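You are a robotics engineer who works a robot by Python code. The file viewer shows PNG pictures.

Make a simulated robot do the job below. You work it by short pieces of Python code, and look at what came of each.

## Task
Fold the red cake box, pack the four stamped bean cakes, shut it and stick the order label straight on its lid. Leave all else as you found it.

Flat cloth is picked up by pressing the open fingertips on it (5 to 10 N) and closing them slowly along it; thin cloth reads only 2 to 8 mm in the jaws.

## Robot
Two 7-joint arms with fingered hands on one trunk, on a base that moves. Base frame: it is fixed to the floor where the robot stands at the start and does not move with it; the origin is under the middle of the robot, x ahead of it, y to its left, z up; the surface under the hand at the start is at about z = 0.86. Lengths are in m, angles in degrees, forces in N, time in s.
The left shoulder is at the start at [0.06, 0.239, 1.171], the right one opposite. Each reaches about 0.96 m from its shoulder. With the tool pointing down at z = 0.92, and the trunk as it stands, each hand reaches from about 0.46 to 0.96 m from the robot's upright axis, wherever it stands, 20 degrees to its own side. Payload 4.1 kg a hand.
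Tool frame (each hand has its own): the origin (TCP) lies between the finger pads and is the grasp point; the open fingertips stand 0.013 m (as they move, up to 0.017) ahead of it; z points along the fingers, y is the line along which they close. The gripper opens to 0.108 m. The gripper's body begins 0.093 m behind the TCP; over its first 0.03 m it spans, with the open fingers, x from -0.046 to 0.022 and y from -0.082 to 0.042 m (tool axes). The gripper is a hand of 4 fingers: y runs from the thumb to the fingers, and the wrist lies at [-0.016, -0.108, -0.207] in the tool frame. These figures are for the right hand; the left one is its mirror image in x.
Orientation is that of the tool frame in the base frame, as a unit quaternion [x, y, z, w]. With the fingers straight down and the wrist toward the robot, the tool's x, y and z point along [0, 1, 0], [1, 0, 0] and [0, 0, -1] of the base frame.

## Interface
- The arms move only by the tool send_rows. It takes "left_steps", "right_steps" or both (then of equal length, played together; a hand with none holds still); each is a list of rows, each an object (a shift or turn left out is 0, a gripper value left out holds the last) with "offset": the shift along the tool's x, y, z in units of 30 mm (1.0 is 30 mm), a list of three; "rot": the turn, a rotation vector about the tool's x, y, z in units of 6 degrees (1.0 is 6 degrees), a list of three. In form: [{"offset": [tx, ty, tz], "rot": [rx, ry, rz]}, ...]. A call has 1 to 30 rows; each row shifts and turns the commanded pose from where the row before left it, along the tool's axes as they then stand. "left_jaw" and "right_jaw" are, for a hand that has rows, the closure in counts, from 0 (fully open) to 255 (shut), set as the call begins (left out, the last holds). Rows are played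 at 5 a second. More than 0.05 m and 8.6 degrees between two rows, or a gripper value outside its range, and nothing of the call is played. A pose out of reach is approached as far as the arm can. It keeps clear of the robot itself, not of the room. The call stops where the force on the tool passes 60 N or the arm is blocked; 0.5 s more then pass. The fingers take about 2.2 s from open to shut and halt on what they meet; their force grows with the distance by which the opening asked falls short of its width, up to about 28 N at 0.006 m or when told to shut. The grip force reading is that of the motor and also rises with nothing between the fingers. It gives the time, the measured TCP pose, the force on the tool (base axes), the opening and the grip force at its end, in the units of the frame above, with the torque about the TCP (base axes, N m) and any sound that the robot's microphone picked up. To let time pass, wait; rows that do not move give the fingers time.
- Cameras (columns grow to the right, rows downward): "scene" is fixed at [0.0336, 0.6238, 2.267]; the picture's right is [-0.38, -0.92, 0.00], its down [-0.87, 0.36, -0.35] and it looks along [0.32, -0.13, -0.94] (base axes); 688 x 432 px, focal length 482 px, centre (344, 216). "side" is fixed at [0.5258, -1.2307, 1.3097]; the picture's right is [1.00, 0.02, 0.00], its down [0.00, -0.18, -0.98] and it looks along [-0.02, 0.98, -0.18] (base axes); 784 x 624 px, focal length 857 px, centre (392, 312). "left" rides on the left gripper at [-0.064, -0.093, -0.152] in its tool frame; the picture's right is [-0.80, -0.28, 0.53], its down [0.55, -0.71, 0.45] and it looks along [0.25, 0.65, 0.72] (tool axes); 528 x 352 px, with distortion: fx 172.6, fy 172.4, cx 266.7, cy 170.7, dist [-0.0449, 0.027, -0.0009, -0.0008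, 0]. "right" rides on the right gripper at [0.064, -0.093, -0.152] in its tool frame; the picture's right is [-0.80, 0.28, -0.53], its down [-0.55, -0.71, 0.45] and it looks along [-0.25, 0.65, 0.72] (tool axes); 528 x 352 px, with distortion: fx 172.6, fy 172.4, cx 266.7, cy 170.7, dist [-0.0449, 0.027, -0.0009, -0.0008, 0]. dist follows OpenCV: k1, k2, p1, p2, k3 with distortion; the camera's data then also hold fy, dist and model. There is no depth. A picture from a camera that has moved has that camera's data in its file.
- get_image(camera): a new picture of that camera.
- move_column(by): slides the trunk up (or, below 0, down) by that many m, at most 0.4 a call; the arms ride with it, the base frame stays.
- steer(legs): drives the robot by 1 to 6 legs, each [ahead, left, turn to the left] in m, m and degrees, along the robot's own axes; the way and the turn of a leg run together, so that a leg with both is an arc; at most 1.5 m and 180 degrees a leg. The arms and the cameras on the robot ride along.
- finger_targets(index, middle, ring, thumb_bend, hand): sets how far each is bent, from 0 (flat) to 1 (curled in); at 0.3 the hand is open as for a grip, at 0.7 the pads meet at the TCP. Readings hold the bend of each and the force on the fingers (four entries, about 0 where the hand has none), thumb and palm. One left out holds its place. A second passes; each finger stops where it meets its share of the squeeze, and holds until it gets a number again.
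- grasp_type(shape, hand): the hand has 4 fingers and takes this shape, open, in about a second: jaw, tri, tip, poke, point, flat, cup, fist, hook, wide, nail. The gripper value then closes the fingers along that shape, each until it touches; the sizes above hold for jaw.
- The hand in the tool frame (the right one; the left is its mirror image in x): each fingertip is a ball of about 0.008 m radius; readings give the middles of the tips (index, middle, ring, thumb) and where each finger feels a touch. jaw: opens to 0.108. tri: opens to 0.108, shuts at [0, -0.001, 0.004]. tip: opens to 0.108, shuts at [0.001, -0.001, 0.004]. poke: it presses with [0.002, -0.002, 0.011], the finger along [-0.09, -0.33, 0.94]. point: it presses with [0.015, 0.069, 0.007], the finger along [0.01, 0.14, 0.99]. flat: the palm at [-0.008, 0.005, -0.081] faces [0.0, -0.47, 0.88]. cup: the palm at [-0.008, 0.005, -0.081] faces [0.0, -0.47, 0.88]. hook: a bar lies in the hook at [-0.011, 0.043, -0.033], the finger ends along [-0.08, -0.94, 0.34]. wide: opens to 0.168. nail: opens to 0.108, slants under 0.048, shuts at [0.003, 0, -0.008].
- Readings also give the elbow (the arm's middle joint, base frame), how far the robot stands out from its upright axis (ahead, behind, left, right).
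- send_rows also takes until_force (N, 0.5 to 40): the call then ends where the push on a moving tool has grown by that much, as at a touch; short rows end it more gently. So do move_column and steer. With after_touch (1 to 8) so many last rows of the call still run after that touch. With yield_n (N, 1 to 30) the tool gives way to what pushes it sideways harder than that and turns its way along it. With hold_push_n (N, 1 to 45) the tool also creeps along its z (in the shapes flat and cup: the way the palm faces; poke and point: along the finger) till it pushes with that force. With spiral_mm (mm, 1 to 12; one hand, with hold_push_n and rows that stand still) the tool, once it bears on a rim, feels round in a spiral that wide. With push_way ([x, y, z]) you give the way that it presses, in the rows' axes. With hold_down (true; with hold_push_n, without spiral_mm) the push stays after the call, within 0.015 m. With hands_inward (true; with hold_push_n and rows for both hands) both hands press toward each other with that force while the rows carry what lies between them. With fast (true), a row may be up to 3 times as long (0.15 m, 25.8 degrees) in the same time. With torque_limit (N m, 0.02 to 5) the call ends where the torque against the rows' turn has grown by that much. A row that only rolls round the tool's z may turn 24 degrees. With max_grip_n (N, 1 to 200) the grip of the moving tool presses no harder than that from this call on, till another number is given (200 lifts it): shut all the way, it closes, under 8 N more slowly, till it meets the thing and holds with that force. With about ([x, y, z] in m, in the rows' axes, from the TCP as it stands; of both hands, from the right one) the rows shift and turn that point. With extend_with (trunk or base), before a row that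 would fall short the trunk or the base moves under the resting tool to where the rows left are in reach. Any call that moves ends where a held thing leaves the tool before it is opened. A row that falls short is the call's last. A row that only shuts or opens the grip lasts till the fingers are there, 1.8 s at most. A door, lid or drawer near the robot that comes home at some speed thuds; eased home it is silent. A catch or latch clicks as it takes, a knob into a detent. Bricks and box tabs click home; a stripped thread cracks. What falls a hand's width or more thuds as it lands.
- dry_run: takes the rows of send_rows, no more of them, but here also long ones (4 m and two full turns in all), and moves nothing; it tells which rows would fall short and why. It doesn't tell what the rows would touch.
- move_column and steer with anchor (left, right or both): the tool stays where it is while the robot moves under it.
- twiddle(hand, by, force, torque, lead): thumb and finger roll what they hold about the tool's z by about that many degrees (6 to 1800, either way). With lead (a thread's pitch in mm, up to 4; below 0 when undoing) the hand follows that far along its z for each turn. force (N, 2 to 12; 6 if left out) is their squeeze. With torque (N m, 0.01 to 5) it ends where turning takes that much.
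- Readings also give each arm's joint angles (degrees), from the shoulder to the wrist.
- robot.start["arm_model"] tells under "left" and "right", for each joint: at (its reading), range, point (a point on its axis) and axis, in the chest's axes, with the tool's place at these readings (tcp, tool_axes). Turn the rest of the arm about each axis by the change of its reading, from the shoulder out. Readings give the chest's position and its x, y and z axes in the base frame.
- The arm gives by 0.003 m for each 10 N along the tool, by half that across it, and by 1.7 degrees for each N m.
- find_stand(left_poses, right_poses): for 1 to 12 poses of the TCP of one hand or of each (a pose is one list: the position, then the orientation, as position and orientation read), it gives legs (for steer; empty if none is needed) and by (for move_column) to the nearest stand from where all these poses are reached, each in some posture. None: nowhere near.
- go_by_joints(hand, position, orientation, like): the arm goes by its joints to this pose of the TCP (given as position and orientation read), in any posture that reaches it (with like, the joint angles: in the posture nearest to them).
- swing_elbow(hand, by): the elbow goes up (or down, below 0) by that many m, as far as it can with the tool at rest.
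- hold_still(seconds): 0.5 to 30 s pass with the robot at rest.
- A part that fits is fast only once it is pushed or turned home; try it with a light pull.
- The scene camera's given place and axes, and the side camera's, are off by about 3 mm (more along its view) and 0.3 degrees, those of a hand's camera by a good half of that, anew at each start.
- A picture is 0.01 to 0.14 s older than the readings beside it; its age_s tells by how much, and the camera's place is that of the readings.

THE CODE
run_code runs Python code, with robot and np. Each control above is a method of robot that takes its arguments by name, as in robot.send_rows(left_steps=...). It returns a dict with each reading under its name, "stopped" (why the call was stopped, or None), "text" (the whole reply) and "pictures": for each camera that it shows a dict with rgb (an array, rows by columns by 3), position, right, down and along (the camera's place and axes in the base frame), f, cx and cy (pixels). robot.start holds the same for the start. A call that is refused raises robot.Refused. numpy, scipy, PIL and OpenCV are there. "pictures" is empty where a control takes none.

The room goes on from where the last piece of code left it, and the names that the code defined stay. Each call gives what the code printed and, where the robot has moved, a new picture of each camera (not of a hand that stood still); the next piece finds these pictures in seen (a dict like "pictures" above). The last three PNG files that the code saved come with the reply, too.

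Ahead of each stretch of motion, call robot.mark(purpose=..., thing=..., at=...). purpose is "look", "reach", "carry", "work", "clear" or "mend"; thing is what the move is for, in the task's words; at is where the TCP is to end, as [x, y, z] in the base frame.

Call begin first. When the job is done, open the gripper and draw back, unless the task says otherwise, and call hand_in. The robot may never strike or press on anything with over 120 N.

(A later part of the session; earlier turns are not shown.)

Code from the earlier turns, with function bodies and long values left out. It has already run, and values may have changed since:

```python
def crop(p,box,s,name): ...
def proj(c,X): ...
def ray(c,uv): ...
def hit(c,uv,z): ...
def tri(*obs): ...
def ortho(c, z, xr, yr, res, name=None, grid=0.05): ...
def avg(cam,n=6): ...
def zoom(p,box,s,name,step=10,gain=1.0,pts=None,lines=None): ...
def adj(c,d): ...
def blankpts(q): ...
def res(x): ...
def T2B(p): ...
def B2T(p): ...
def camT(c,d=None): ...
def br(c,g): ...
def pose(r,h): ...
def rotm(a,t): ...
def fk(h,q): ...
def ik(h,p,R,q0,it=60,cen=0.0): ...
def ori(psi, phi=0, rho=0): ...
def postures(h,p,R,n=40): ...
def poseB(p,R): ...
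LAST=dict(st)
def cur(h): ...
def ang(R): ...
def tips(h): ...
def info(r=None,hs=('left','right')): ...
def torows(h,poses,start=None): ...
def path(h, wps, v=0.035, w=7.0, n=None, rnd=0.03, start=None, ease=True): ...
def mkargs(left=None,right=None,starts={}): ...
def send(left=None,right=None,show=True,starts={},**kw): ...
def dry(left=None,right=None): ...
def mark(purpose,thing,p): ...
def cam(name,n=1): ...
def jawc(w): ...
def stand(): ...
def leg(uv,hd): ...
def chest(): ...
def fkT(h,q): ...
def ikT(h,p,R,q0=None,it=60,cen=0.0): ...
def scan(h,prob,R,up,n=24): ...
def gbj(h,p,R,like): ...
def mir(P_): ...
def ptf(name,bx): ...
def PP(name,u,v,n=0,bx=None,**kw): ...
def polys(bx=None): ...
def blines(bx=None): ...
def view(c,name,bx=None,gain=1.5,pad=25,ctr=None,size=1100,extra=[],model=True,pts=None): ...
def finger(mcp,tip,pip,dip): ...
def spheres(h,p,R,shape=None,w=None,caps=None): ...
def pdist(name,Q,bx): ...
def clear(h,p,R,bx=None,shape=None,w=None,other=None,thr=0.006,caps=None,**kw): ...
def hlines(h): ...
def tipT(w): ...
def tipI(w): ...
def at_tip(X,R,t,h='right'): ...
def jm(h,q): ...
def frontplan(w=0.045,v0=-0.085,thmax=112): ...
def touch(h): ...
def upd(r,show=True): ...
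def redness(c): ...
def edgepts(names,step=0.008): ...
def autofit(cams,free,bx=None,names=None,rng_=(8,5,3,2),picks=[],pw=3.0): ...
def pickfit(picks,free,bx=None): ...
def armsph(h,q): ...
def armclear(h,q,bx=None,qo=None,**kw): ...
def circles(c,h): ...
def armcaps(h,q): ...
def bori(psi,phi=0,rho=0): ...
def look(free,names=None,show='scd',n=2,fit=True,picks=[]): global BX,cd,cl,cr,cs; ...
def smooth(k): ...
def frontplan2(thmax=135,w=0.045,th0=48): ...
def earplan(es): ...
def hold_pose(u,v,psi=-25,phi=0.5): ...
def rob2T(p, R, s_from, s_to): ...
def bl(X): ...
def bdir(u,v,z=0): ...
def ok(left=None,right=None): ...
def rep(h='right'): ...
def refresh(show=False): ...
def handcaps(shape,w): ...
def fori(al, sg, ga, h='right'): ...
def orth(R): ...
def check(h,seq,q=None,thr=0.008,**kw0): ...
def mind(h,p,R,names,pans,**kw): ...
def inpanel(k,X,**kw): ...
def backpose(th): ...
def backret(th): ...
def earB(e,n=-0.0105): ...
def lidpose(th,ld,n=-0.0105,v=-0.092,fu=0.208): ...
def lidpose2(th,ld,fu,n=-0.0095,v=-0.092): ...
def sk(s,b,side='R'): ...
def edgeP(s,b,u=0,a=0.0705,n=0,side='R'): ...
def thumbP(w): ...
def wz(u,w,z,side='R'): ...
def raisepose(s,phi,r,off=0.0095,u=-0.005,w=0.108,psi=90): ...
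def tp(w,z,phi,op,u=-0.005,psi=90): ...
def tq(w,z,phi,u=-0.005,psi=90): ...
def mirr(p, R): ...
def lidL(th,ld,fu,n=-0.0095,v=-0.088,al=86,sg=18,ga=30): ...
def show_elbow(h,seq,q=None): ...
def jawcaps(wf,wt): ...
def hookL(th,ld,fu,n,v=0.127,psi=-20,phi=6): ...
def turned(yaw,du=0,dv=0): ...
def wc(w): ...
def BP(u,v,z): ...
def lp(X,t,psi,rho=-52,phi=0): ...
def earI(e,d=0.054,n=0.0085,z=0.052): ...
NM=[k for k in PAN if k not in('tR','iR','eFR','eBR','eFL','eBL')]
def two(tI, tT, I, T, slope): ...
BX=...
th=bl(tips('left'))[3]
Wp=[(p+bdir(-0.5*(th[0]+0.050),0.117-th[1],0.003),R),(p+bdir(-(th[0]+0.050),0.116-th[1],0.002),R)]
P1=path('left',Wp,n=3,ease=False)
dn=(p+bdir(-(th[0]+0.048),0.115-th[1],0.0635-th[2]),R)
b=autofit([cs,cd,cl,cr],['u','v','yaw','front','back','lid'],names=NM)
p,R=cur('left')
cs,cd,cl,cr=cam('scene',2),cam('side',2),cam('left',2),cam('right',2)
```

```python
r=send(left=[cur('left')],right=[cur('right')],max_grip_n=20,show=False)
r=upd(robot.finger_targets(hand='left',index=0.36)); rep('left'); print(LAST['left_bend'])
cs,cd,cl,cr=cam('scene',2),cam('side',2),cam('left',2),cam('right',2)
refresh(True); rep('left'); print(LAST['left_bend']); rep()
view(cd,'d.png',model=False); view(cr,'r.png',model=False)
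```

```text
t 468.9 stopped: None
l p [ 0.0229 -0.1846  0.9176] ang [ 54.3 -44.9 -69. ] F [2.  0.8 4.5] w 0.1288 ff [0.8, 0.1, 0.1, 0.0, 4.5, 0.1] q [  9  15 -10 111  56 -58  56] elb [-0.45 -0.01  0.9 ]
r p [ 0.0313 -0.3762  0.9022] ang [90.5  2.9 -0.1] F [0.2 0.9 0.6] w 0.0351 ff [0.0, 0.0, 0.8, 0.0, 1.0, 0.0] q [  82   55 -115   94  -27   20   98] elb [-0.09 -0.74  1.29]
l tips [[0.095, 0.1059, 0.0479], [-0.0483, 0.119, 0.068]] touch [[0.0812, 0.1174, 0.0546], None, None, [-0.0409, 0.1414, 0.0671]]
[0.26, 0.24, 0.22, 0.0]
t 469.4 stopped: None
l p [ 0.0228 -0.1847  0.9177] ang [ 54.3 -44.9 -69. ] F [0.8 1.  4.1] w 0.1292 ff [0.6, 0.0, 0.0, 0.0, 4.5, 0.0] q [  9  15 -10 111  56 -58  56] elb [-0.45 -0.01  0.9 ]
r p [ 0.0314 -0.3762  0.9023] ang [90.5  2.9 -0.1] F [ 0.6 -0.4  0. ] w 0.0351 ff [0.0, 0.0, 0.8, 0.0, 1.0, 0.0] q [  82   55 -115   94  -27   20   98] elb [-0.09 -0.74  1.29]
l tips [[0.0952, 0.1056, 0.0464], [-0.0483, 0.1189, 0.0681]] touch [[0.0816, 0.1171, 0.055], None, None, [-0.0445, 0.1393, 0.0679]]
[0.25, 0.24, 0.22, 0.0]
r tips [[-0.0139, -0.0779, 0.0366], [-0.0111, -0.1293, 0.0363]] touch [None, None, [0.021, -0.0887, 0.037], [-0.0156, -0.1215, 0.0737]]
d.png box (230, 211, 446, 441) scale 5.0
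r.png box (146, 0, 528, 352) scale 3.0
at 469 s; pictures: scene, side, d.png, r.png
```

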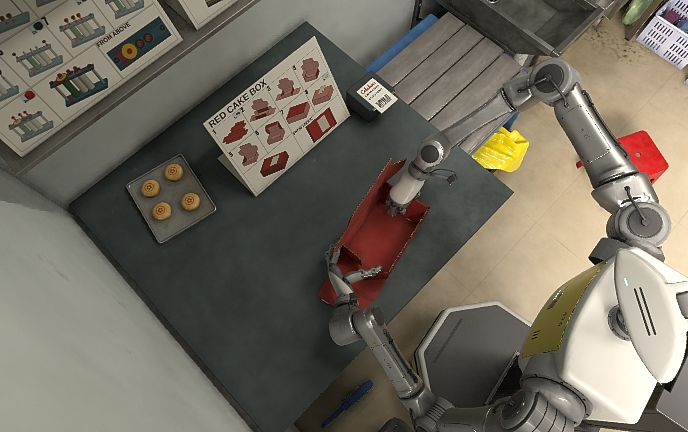

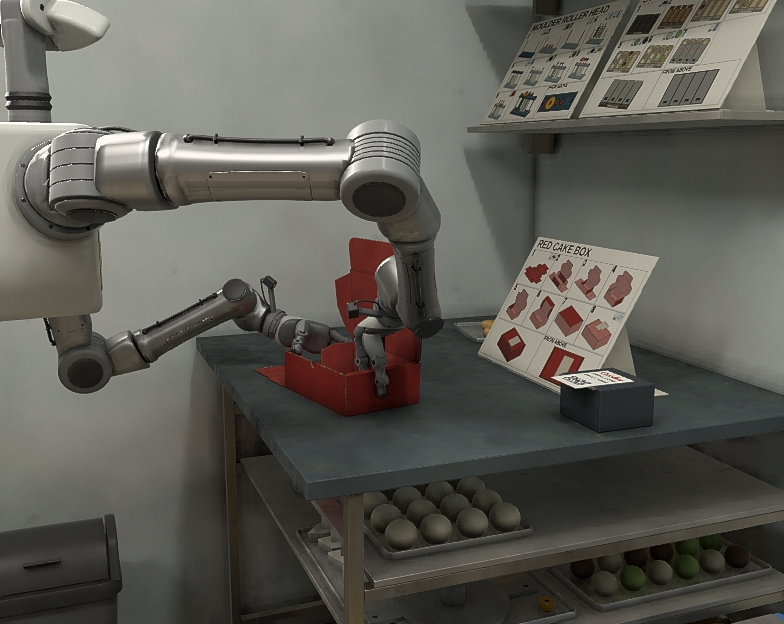

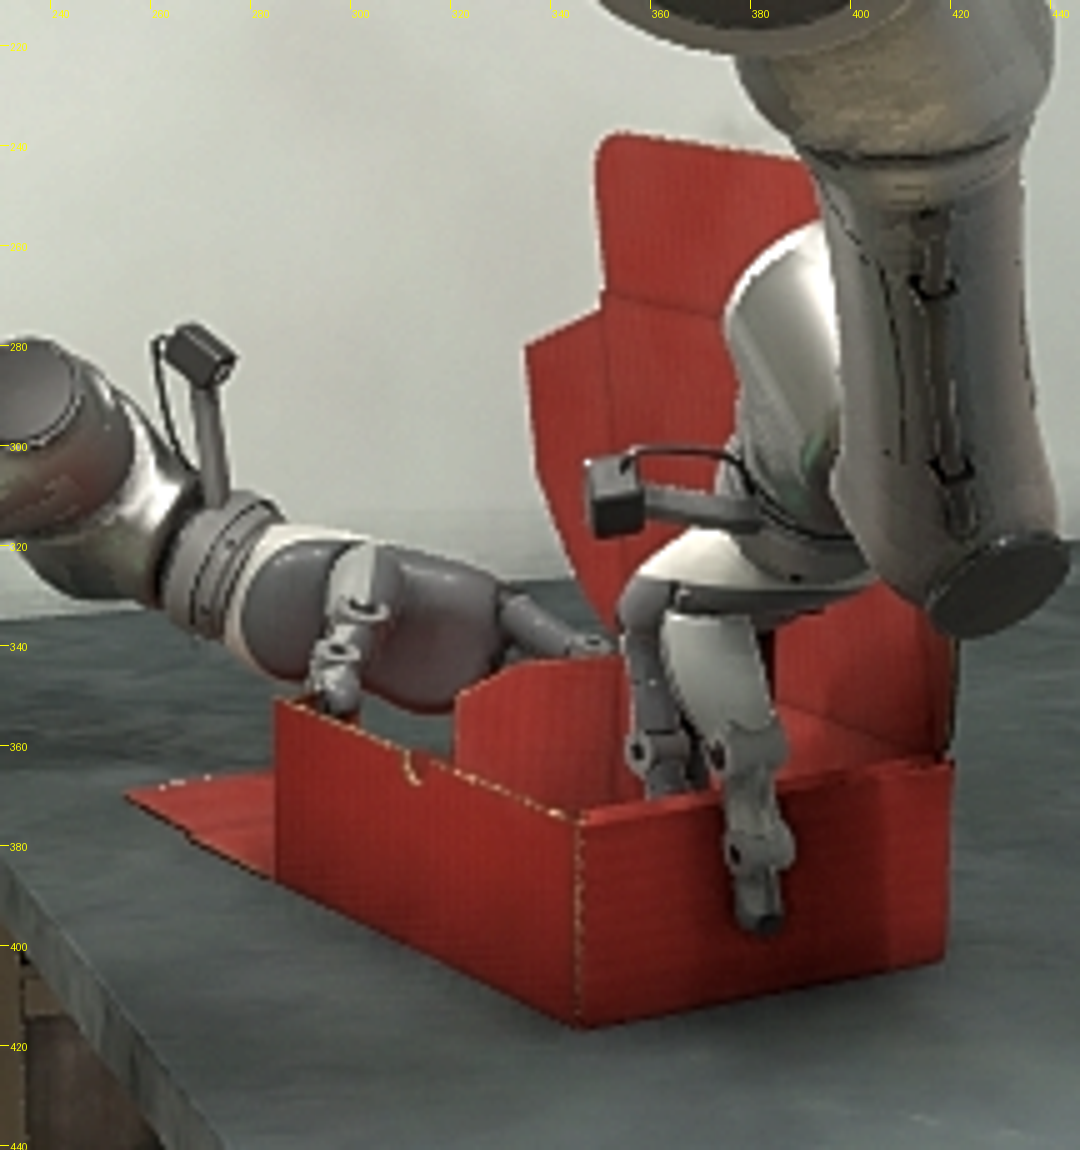

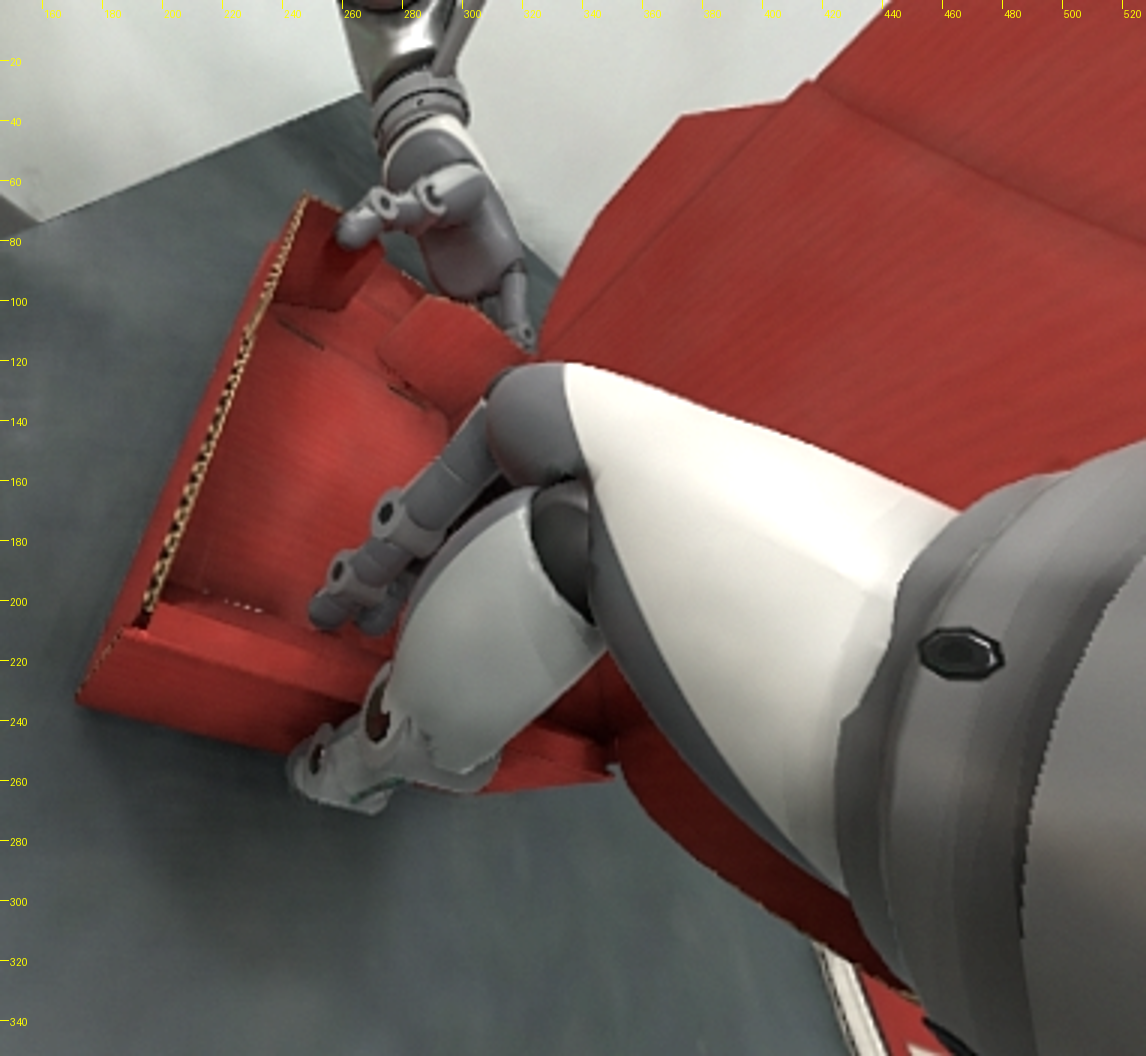

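```python
BX.update(u=0.0200,v=-0.2983,yaw=12.5,front=91,back=86,lid=13,eFL=52)
print(bl(tips('right')).round(4),LAST['right_bend'],LAST['right_fingertips'])
FM=np.array([-0.009,0.001,0.002])   # middle of the index and ring tips
p,R=cur('right'); print(bl(p+R@FM))
def rp(w,z,psi=90,phi=3,u=0.0): Rr=bori(psi,phi); return (wz(u,w,z)-Rr@FM,Rr)
A=rp(0.0385,0.0340,psi=88)
mark('work','right inner wall of the cake box',rp(0.016,0.021)[0])
r=send(right=path('right',[A],n=4,ease=False),max_grip_n=9); rep()
r=upd(robot.finger_targets(hand='right',thumb_bend=0.70)); rep(); print(LAST['right_bend'],LAST['right_fingertips']); rep('left')
cs,cd,cl,cr=cam('scene',2),cam('side',2),cam('left',2),cam('right',2)
view(cd,'d.png',model=False); view(cr,'r.png',model=False)
```

```text
[[-0.0133 -0.0778  0.0366]
 [ 0.004  -0.0733  0.0383]
 [ 0.0209 -0.0837  0.0395]
 [-0.0106 -0.1291  0.0363]] [0.71, 0.7, 0.71, 0.42] [[0.0076, -0.001, 0.004], [-0.0084, 0.007, 0.0028], [-0.0271, 0.0004, 0.0013], [-0.0058, -0.0506, 0.0019]]
[ 0.0033 -0.0794  0.0388]
t 470.5 stopped: stopped in row 4 (right hand): the held thing left the tool; the commanded pose is now the measured one
  > right joints allow a turn about the tool's z of: [170.0, -360.0]
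  > stopped in row 4 (right hand): the held thing left the tool; the commanded pose is now the measured one
l p [ 0.0224 -0.1845  0.918 ] ang [ 54.7 -45.3 -68.3] F [0.7 0.3 1.7] w 0.1291 ff [0.5, 0.0, 0.0, 0.1, 1.6, 0.0] q [  9  15 -10 112  56 -58  57] elb [-0.45 -0.01  0.9 ]
r p [ 0.0299 -0.3773  0.8997] ang [95.7  2.9 -0. ] F [-0.9  0.1 -0.6] w 0.0344 ff [0.2, 0.0, 0.6, 0.0, 0.2, 0.1] q [  81   55 -113   92  -27   25   94] elb [-0.08 -0.74  1.28]
r tips [[-0.0151, -0.0791, 0.0341], [-0.009, -0.1286, 0.0333]] touch [None, None, [0.0212, -0.0865, 0.0341], None]
t 471.6 stopped: None
l p [ 0.0224 -0.1846  0.9179] ang [ 54.  -44.7 -68.6] F [ 0.4 -0.2  1.5] w 0.1301 ff [0.2, 0.0, 0.0, 0.0, 1.1, 0.1] q [  9  15 -10 111  56 -58  57] elb [-0.45 -0.01  0.9 ]
r p [ 0.0307 -0.3783  0.9023] ang [95.7  2.9 -0. ] F [-1.  -2.   1.6] w 0.0226 ff [0.2, 0.0, 1.2, 0.0, 2.9, 0.1] q [  81   55 -113   92  -28   25   94] elb [-0.08 -0.74  1.28]
r tips [[-0.0161, -0.0801, 0.0378], [-0.0075, -0.1171, 0.0343]] touch [None, None, [0.0211, -0.0877, 0.0375], [-0.0074, -0.1103, 0.0337]]
[0.71, 0.7, 0.71, 0.69] [[0.0092, -0.0009, 0.0029], [-0.0084, 0.007, 0.0028], [-0.0283, 0.0016, 0.001], [-0.0038, -0.0368, 0.0045]]
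l tips [[0.096, 0.1062, 0.0469], [-0.0481, 0.1193, 0.0686]] touch [None, None, None, [-0.0425, 0.1428, 0.0674]]
d.png box (229, 211, 445, 441) scale 5.0
r.png box (148, 0, 528, 352) scale 3.0
at 472 s; pictures: scene, right, side, d.png, r.png
```

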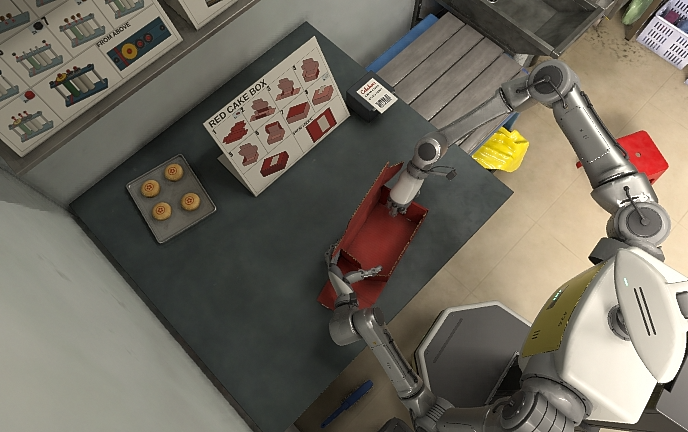

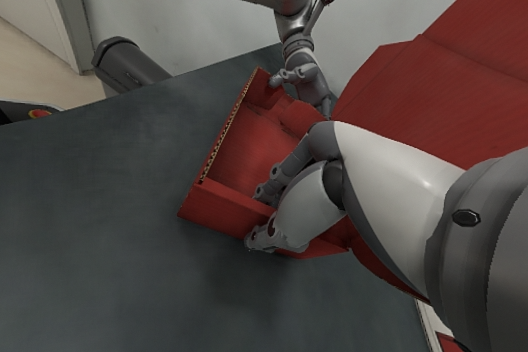

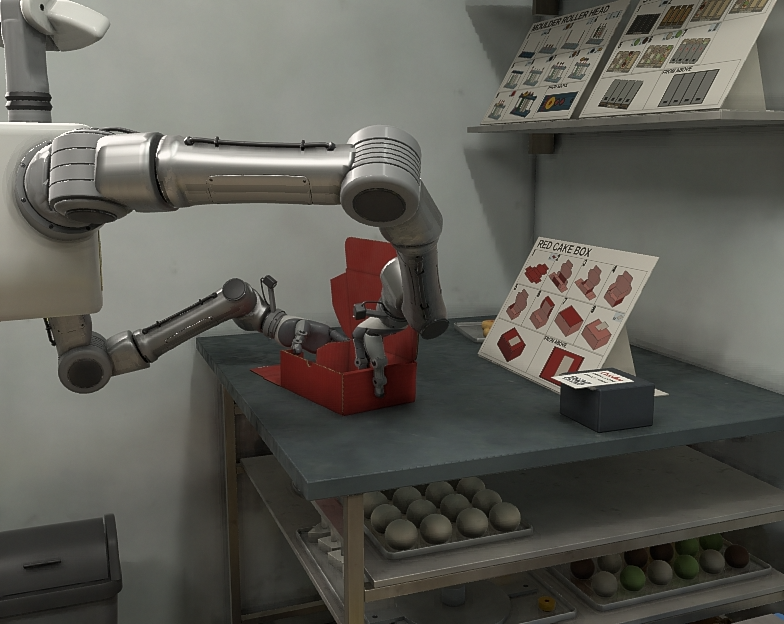

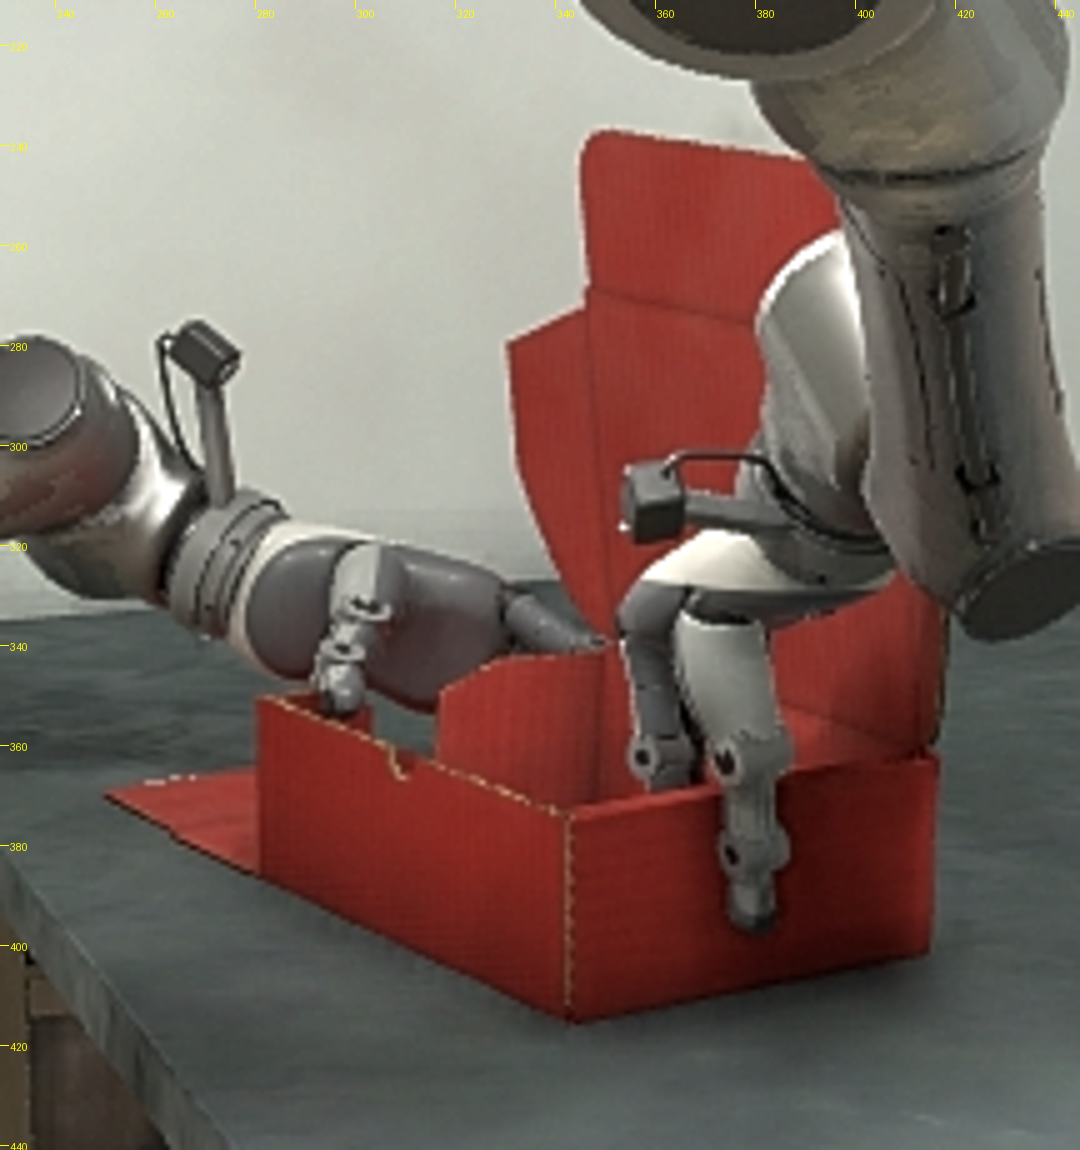

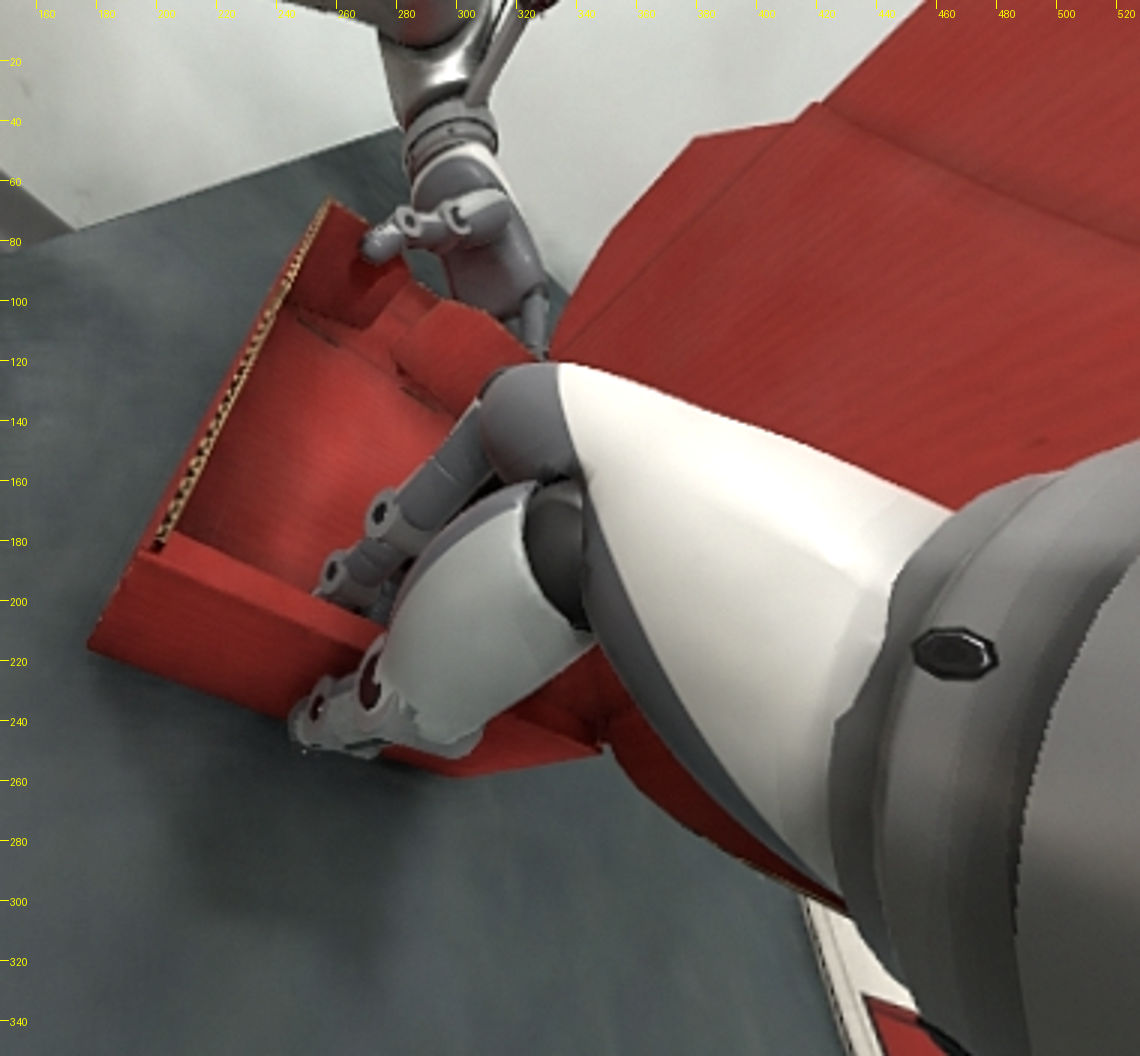

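```python
refresh(True); rep(); print(LAST['right_bend'],LAST['right_fingertips']); rep('left')
BX.update(u=0.016,v=-0.290,tR=70,iR=88)
cs,cd,cl,cr=cam('scene',3),cam('side',3),cam('left',3),cam('right',3)
BX=autofit([cs,cd,cl,cr],['u','v','yaw'],names=NM); rep(); rep('left')
view(cl,'l.png'); view(cs,'s.png'); zoom(cd,(330,345,430,425),11,'d.png',gain=2.6)
```

```text
t 472.2 stopped: None
l p [ 0.0224 -0.1846  0.9179] ang [ 54.3 -45.  -68.7] F [0.4 0.5 1.1] w 0.1302 ff [0.3, 0.0, 0.0, 0.0, 0.8, 0.0] q [  9  15 -10 111  56 -58  56] elb [-0.45 -0.01  0.9 ]
r p [ 0.0306 -0.3781  0.9023] ang [95.7  2.9 -0. ] F [ 0.2 -1.6  2. ] w 0.0222 ff [0.3, 0.0, 1.2, 0.0, 2.8, 0.0] q [  81   55 -113   92  -28   25   94] elb [-0.08 -0.74  1.28]
r tips [[-0.0161, -0.0799, 0.0378], [-0.0067, -0.1159, 0.0337]] touch [None, None, [0.0222, -0.0872, 0.0367], [-0.0068, -0.1085, 0.0343]]
[0.71, 0.7, 0.71, 0.69] [[0.0092, -0.0009, 0.0029], [-0.0084, 0.007, 0.0028], [-0.0283, 0.0016, 0.001], [-0.0044, -0.0357, 0.0052]]
l tips [[0.096, 0.1061, 0.0469], [-0.0481, 0.1194, 0.0686]] touch [None, None, None, [-0.0418, 0.1436, 0.0677]]
{'u': 0.016, 'v': -0.2878, 'yaw': 13.7} n 425 med 0.85
r tips [[-0.0164, -0.0906, 0.0378], [-0.0078, -0.1268, 0.0337]] touch [None, None, [0.0217, -0.0988, 0.0367], [-0.0078, -0.1195, 0.0343]]
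l tips [[0.0997, 0.0929, 0.0469], [-0.0441, 0.1092, 0.0686]] touch [None, None, None, [-0.0373, 0.1333, 0.0677]]
l.png box (0, 0, 528, 352) scale 2.0
s.png box (291, 138, 453, 350) scale 5.0
at 472 s; pictures: scene, side, l.png, s.png, d.png
```

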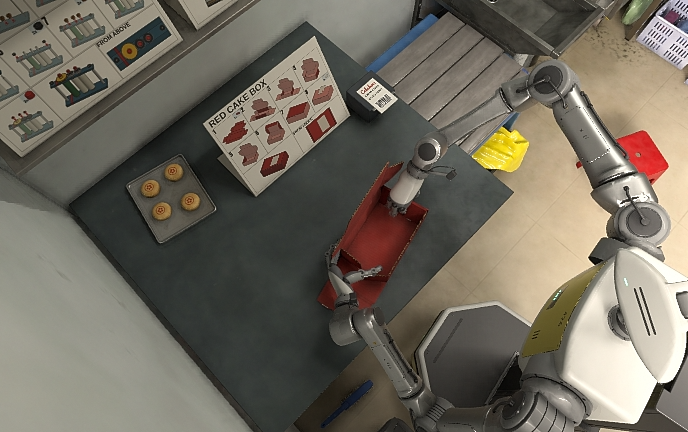

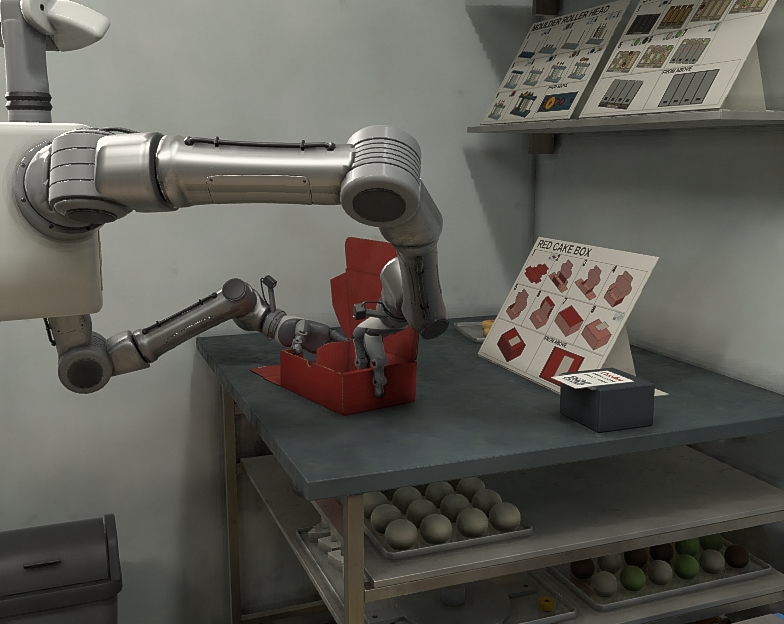

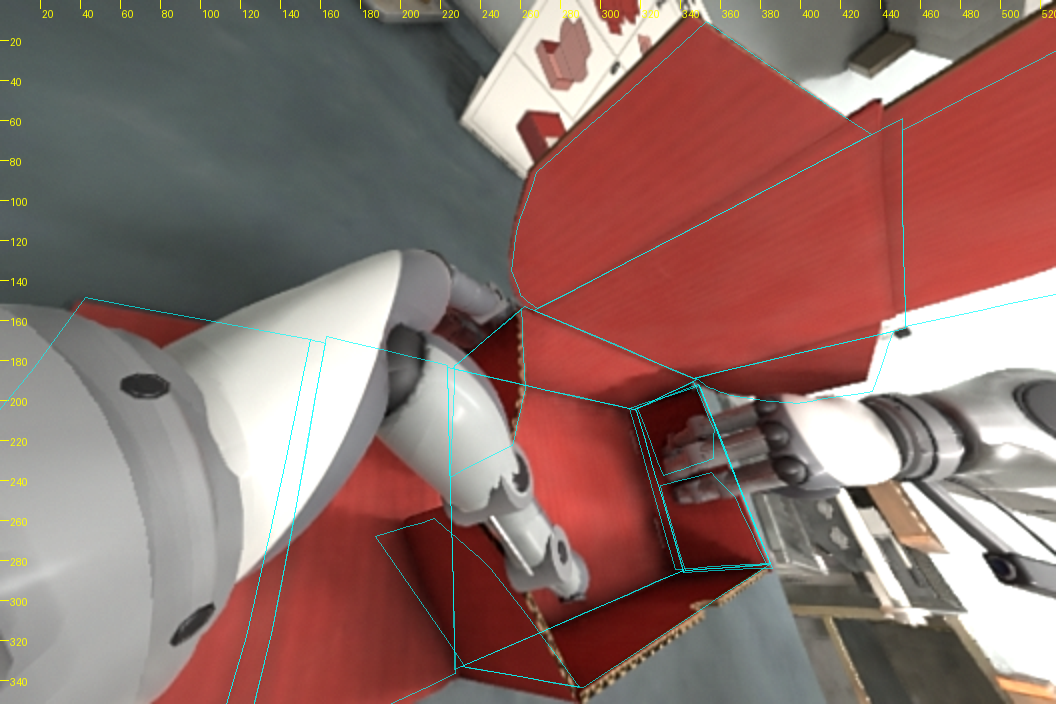

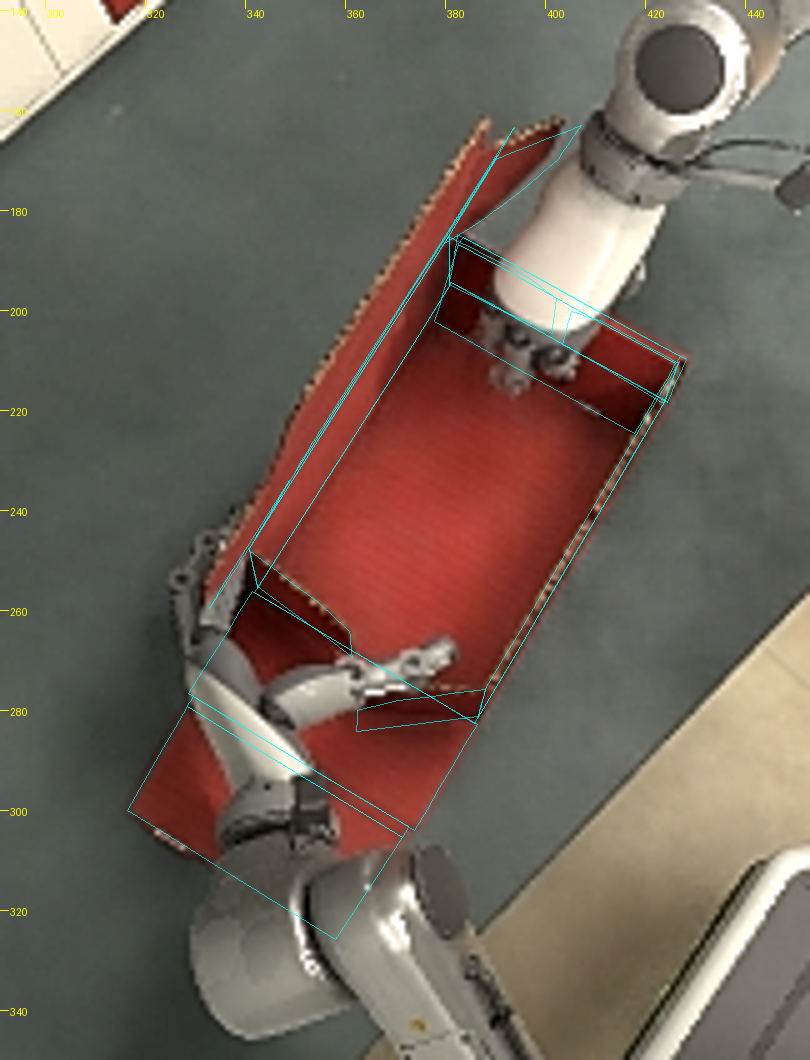

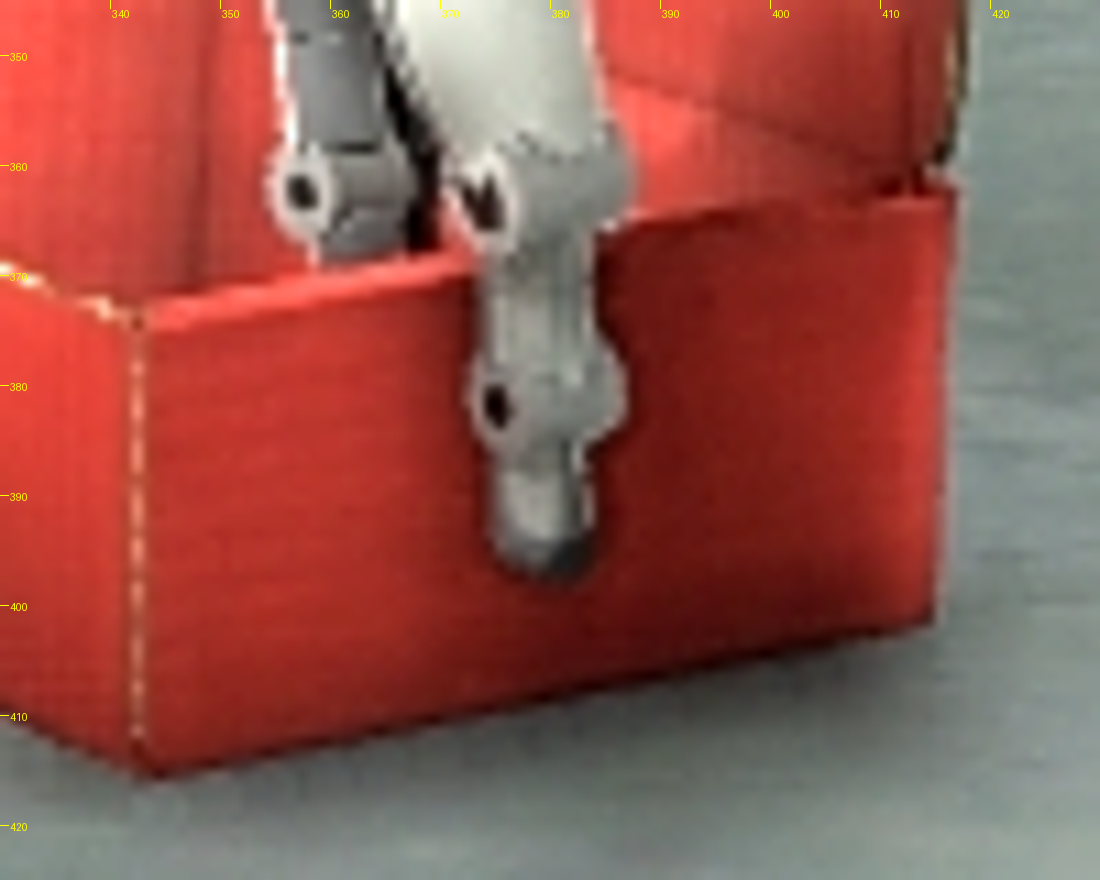

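```python
BX.update(back=84,lid=12,front=89.5,eFL=64)
p,R=cur('right'); print(bl(p+R@FM))
r=upd(robot.finger_targets(hand='right',thumb_bend=0.85),False); print(LAST['right_fingertips'][3],LAST['right_finger forces'])
P2=path('right',[rp(0.0215,0.032,psi=86),rp(0.0160,0.026,psi=90)],n=9,ease=False)
r=send(right=P2,max_grip_n=14,until_force=12); rep(); print(LAST['right_bend'],LAST['right_fingertips']); rep('left')
cs,cd,cl,cr=cam('scene',2),cam('side',2),cam('left',2),cam('right',2)
view(cl,'l.png',model=False); view(cs,'s.png',model=False); zoom(cd,(330,345,430,425),11,'d.png',gain=2.6)
```

```text
[ 0.0019 -0.0913  0.0388]
[-0.0033, -0.0299, 0.0048] [0.5, 0.0, 3.5, 0.0, 4.3, 0.0]
t 475.4 stopped: None
  > right joints allow a turn about the tool's z of: [180.0, -360.0]
l p [ 0.0221 -0.1865  0.9181] ang [ 53.9 -44.6 -68.8] F [-0.3  0.6 -0.3] w 0.1337 ff [0.0, 0.1, 0.0, 0.0, 0.3, 0.0] q [  9  14 -10 111  56 -58  56] elb [-0.44 -0.01  0.9 ]
r p [ 0.0317 -0.3903  0.8912] ang [103.9   3.   -0. ] F [-1.   2.   7.2] w 0.0179 ff [3.6, 0.0, 2.7, 0.1, 4.1, 0.0] q [  78   54 -111   87  -27   34   86] elb [-0.09 -0.74  1.27]
r tips [[-0.0197, -0.1026, 0.0257], [-0.0062, -0.1316, 0.0237]] touch [[-0.0191, -0.1066, 0.025], None, [0.0193, -0.1074, 0.0277], [-0.0061, -0.1253, 0.0233]]
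[0.71, 0.7, 0.71, 0.68] [[0.0106, 0.0005, 0.0039], [-0.0084, 0.007, 0.0028], [-0.0292, 0.0014, 0.001], [-0.0028, -0.0286, 0.0044]]
l tips [[0.103, 0.092, 0.0471], [-0.0449, 0.1075, 0.0686]] touch [None, None, None, [-0.0388, 0.1322, 0.0674]]
l.png box (0, 0, 528, 352) scale 2.0
s.png box (291, 135, 453, 350) scale 5.0
at 475 s; pictures: scene, right, left, side, l.png, s.png, d.png
```

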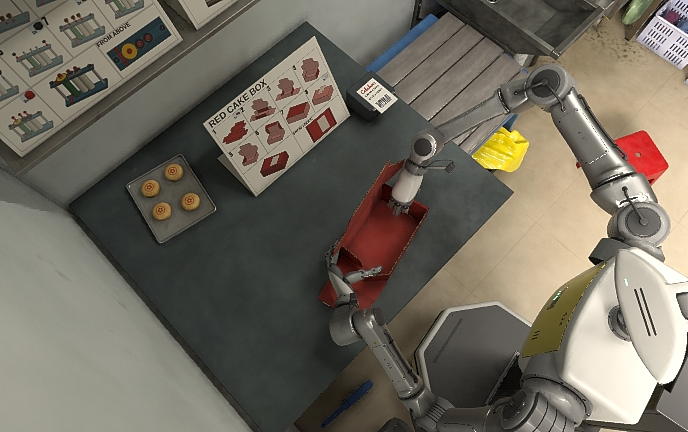

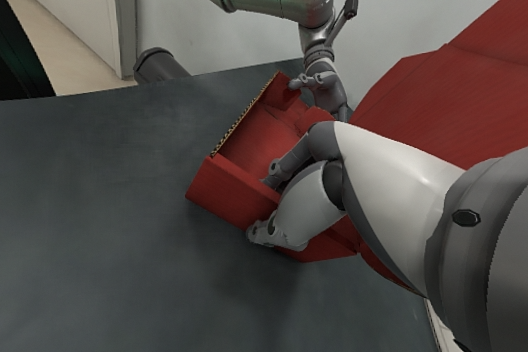

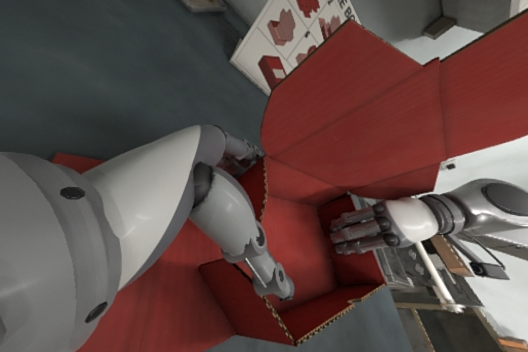

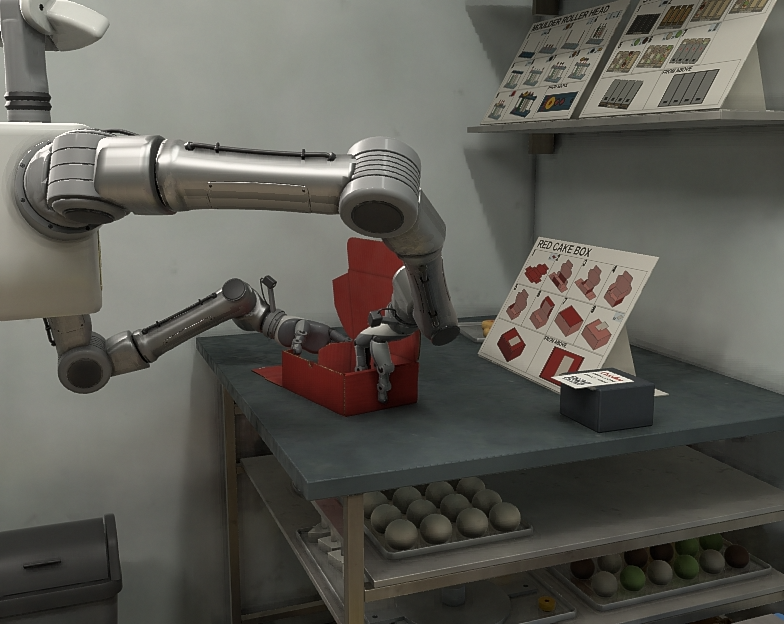

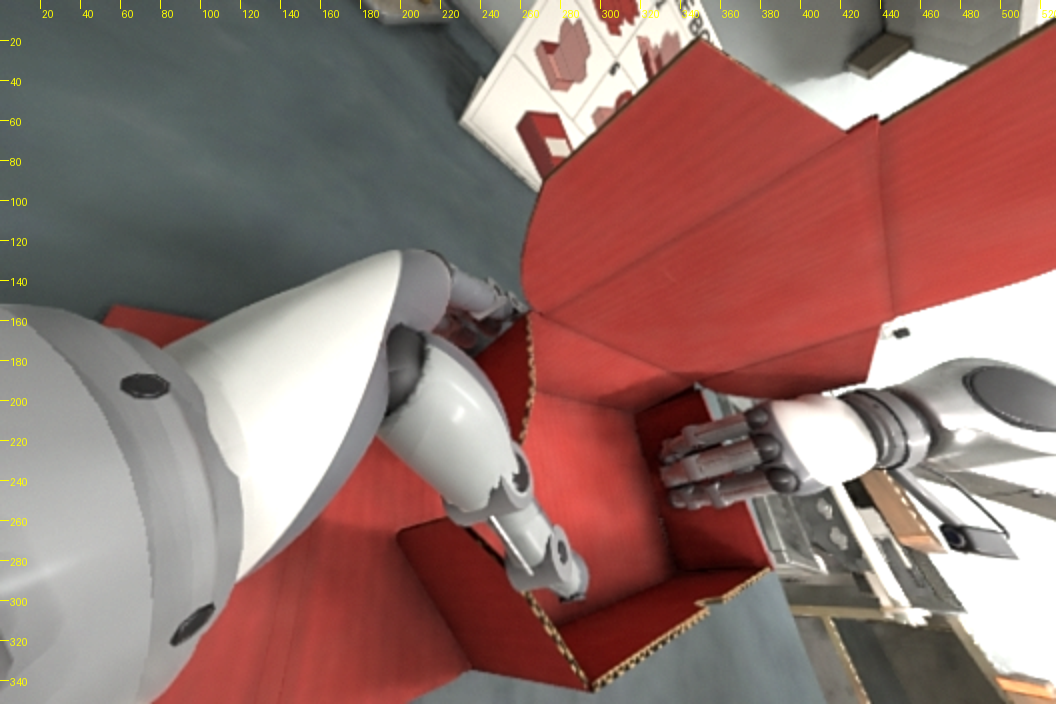

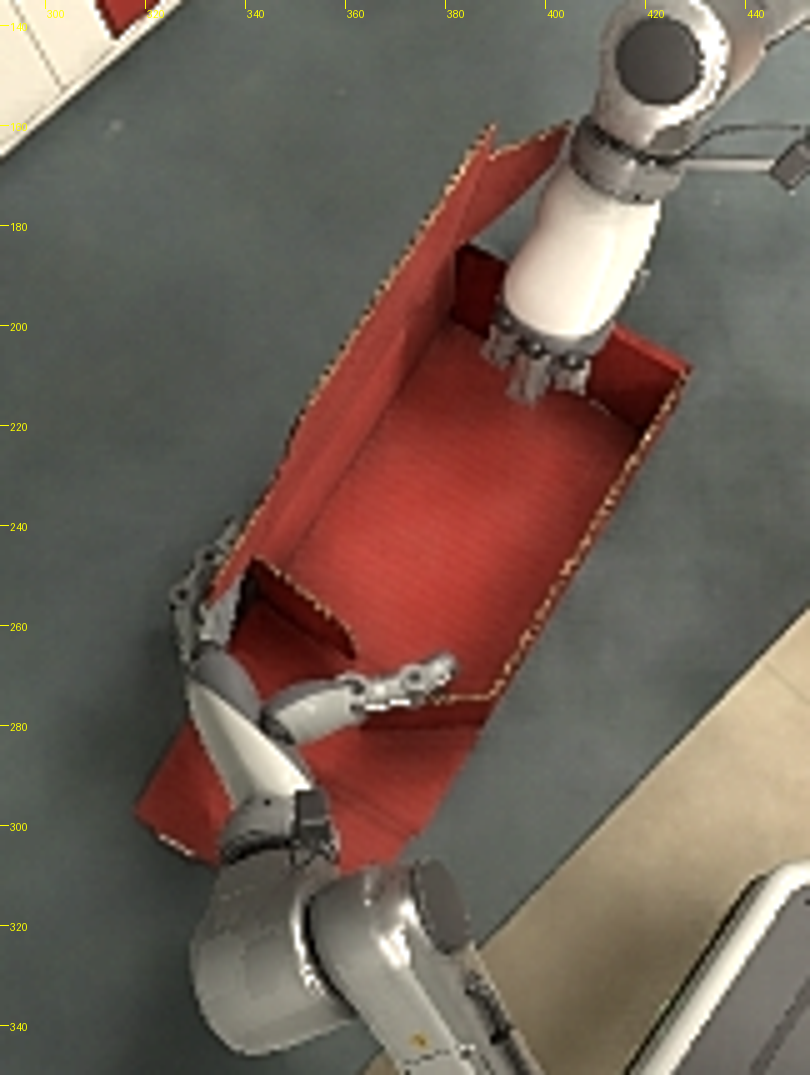

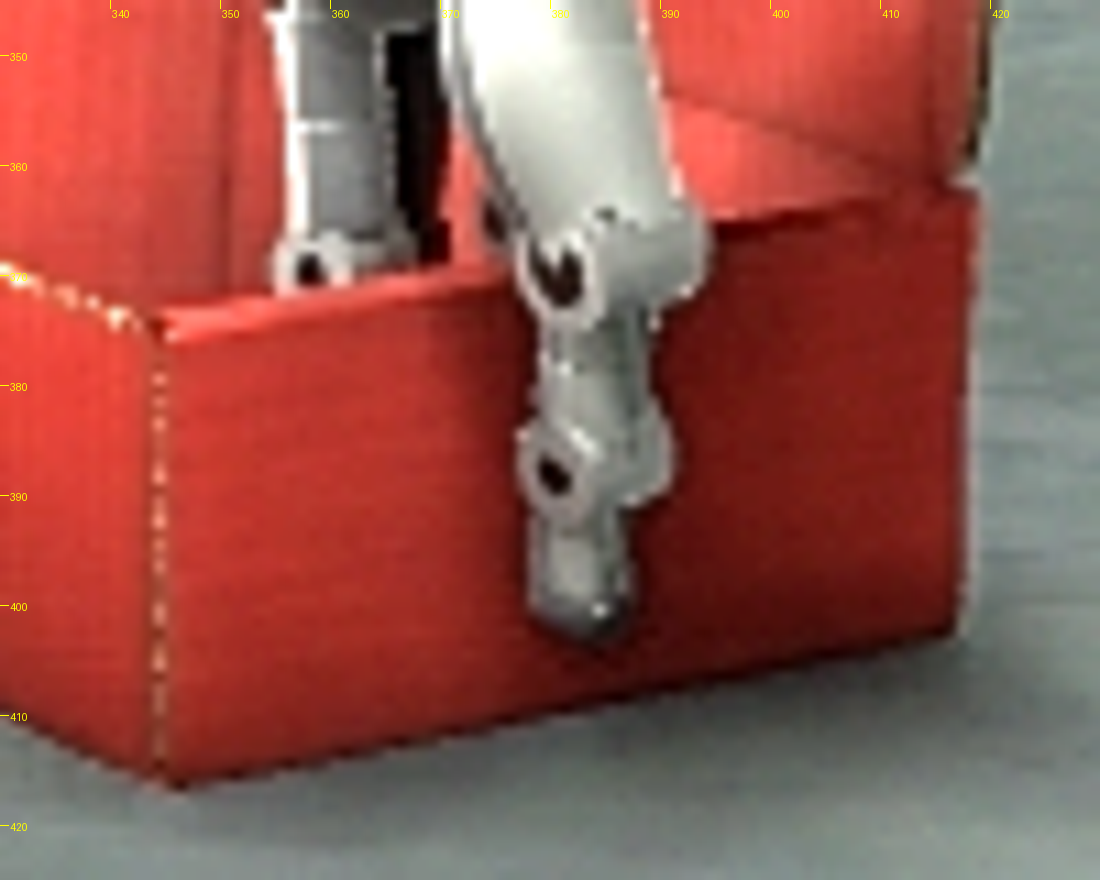

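```python
p,R=cur('right')
r=send(right=path('right',[(p+bdir(0,-0.002,0.0025),R)],n=3,ease=False),max_grip_n=200); rep(); print(LAST['right_fingertips'])
r=upd(robot.finger_targets(hand='right',thumb_bend=0.92)); rep(); print(LAST['right_bend'],LAST['right_fingertips']); print([l for l in r['text'].split('\n') if 'sound' in l.lower() or 'click' in l.lower()])
cs,cd,cl,cr=cam('scene',2),cam('side',2),cam('left',2),cam('right',2)
zoom(cl,(290,150,420,310),7,'l.png',gain=2.4); zoom(cd,(330,345,430,425),11,'d.png',gain=2.6)
```

```text
t 476.3 stopped: None
  > right joints allow a turn about the tool's z of: [180.0, -360.0]
l p [ 0.0224 -0.1864  0.9179] ang [ 53.9 -44.6 -68.8] F [-0.6 -1.6  0.8] w 0.1337 ff [0.0, 0.0, 0.1, 0.1, 0.3, 0.0] q [  9  14 -10 111  56 -58  56] elb [-0.44 -0.01  0.9 ]
r p [ 0.0324 -0.3919  0.89  ] ang [103.7   3.   -0.1] F [-1.   2.3  3.9] w 0.0182 ff [3.4, 0.1, 2.3, 0.0, 3.8, 0.1] q [  78   54 -111   88  -27   34   86] elb [-0.09 -0.74  1.27]
r tips [[-0.0188, -0.1033, 0.0249], [-0.006, -0.1333, 0.0225]] touch [[-0.0188, -0.1088, 0.0243], None, [0.0198, -0.1097, 0.0259], [-0.006, -0.1278, 0.023]]
[[0.01, 0.0015, 0.0036], [-0.0084, 0.007, 0.0028], [-0.0292, 0.0014, 0.001], [-0.0028, -0.0286, 0.0044]]
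t 477.2 stopped: None
l p [ 0.0223 -0.1867  0.9179] ang [ 53.9 -44.6 -68.8] F [ 0.1 -0.2  0.6] w 0.1337 ff [0.1, 0.0, 0.1, 0.0, 0.4, 0.0] q [  9  15 -10 111  56 -58  56] elb [-0.44 -0.01  0.9 ]
r p [ 0.0321 -0.3926  0.8903] ang [103.9   3.4  -0. ] F [ 0.5 -1.   2.6] w 0.0147 ff [8.8, 0.0, 6.0, 0.1, 15.0, 0.0] q [  78   54 -110   88  -27   34   86] elb [-0.09 -0.74  1.27]
r tips [[-0.0186, -0.1008, 0.0234], [-0.0064, -0.1276, 0.0235]] touch [[-0.0193, -0.1073, 0.0233], None, [0.0199, -0.1078, 0.0263], [-0.0074, -0.1239, 0.0224]]
[0.7, 0.7, 0.71, 0.65] [[0.0094, 0.0046, 0.0056], [-0.0084, 0.007, 0.0028], [-0.0297, 0.0033, 0.0012], [-0.0027, -0.0222, 0.0039]]
[]
at 477 s; pictures: scene, right, side, l.png, d.png
```

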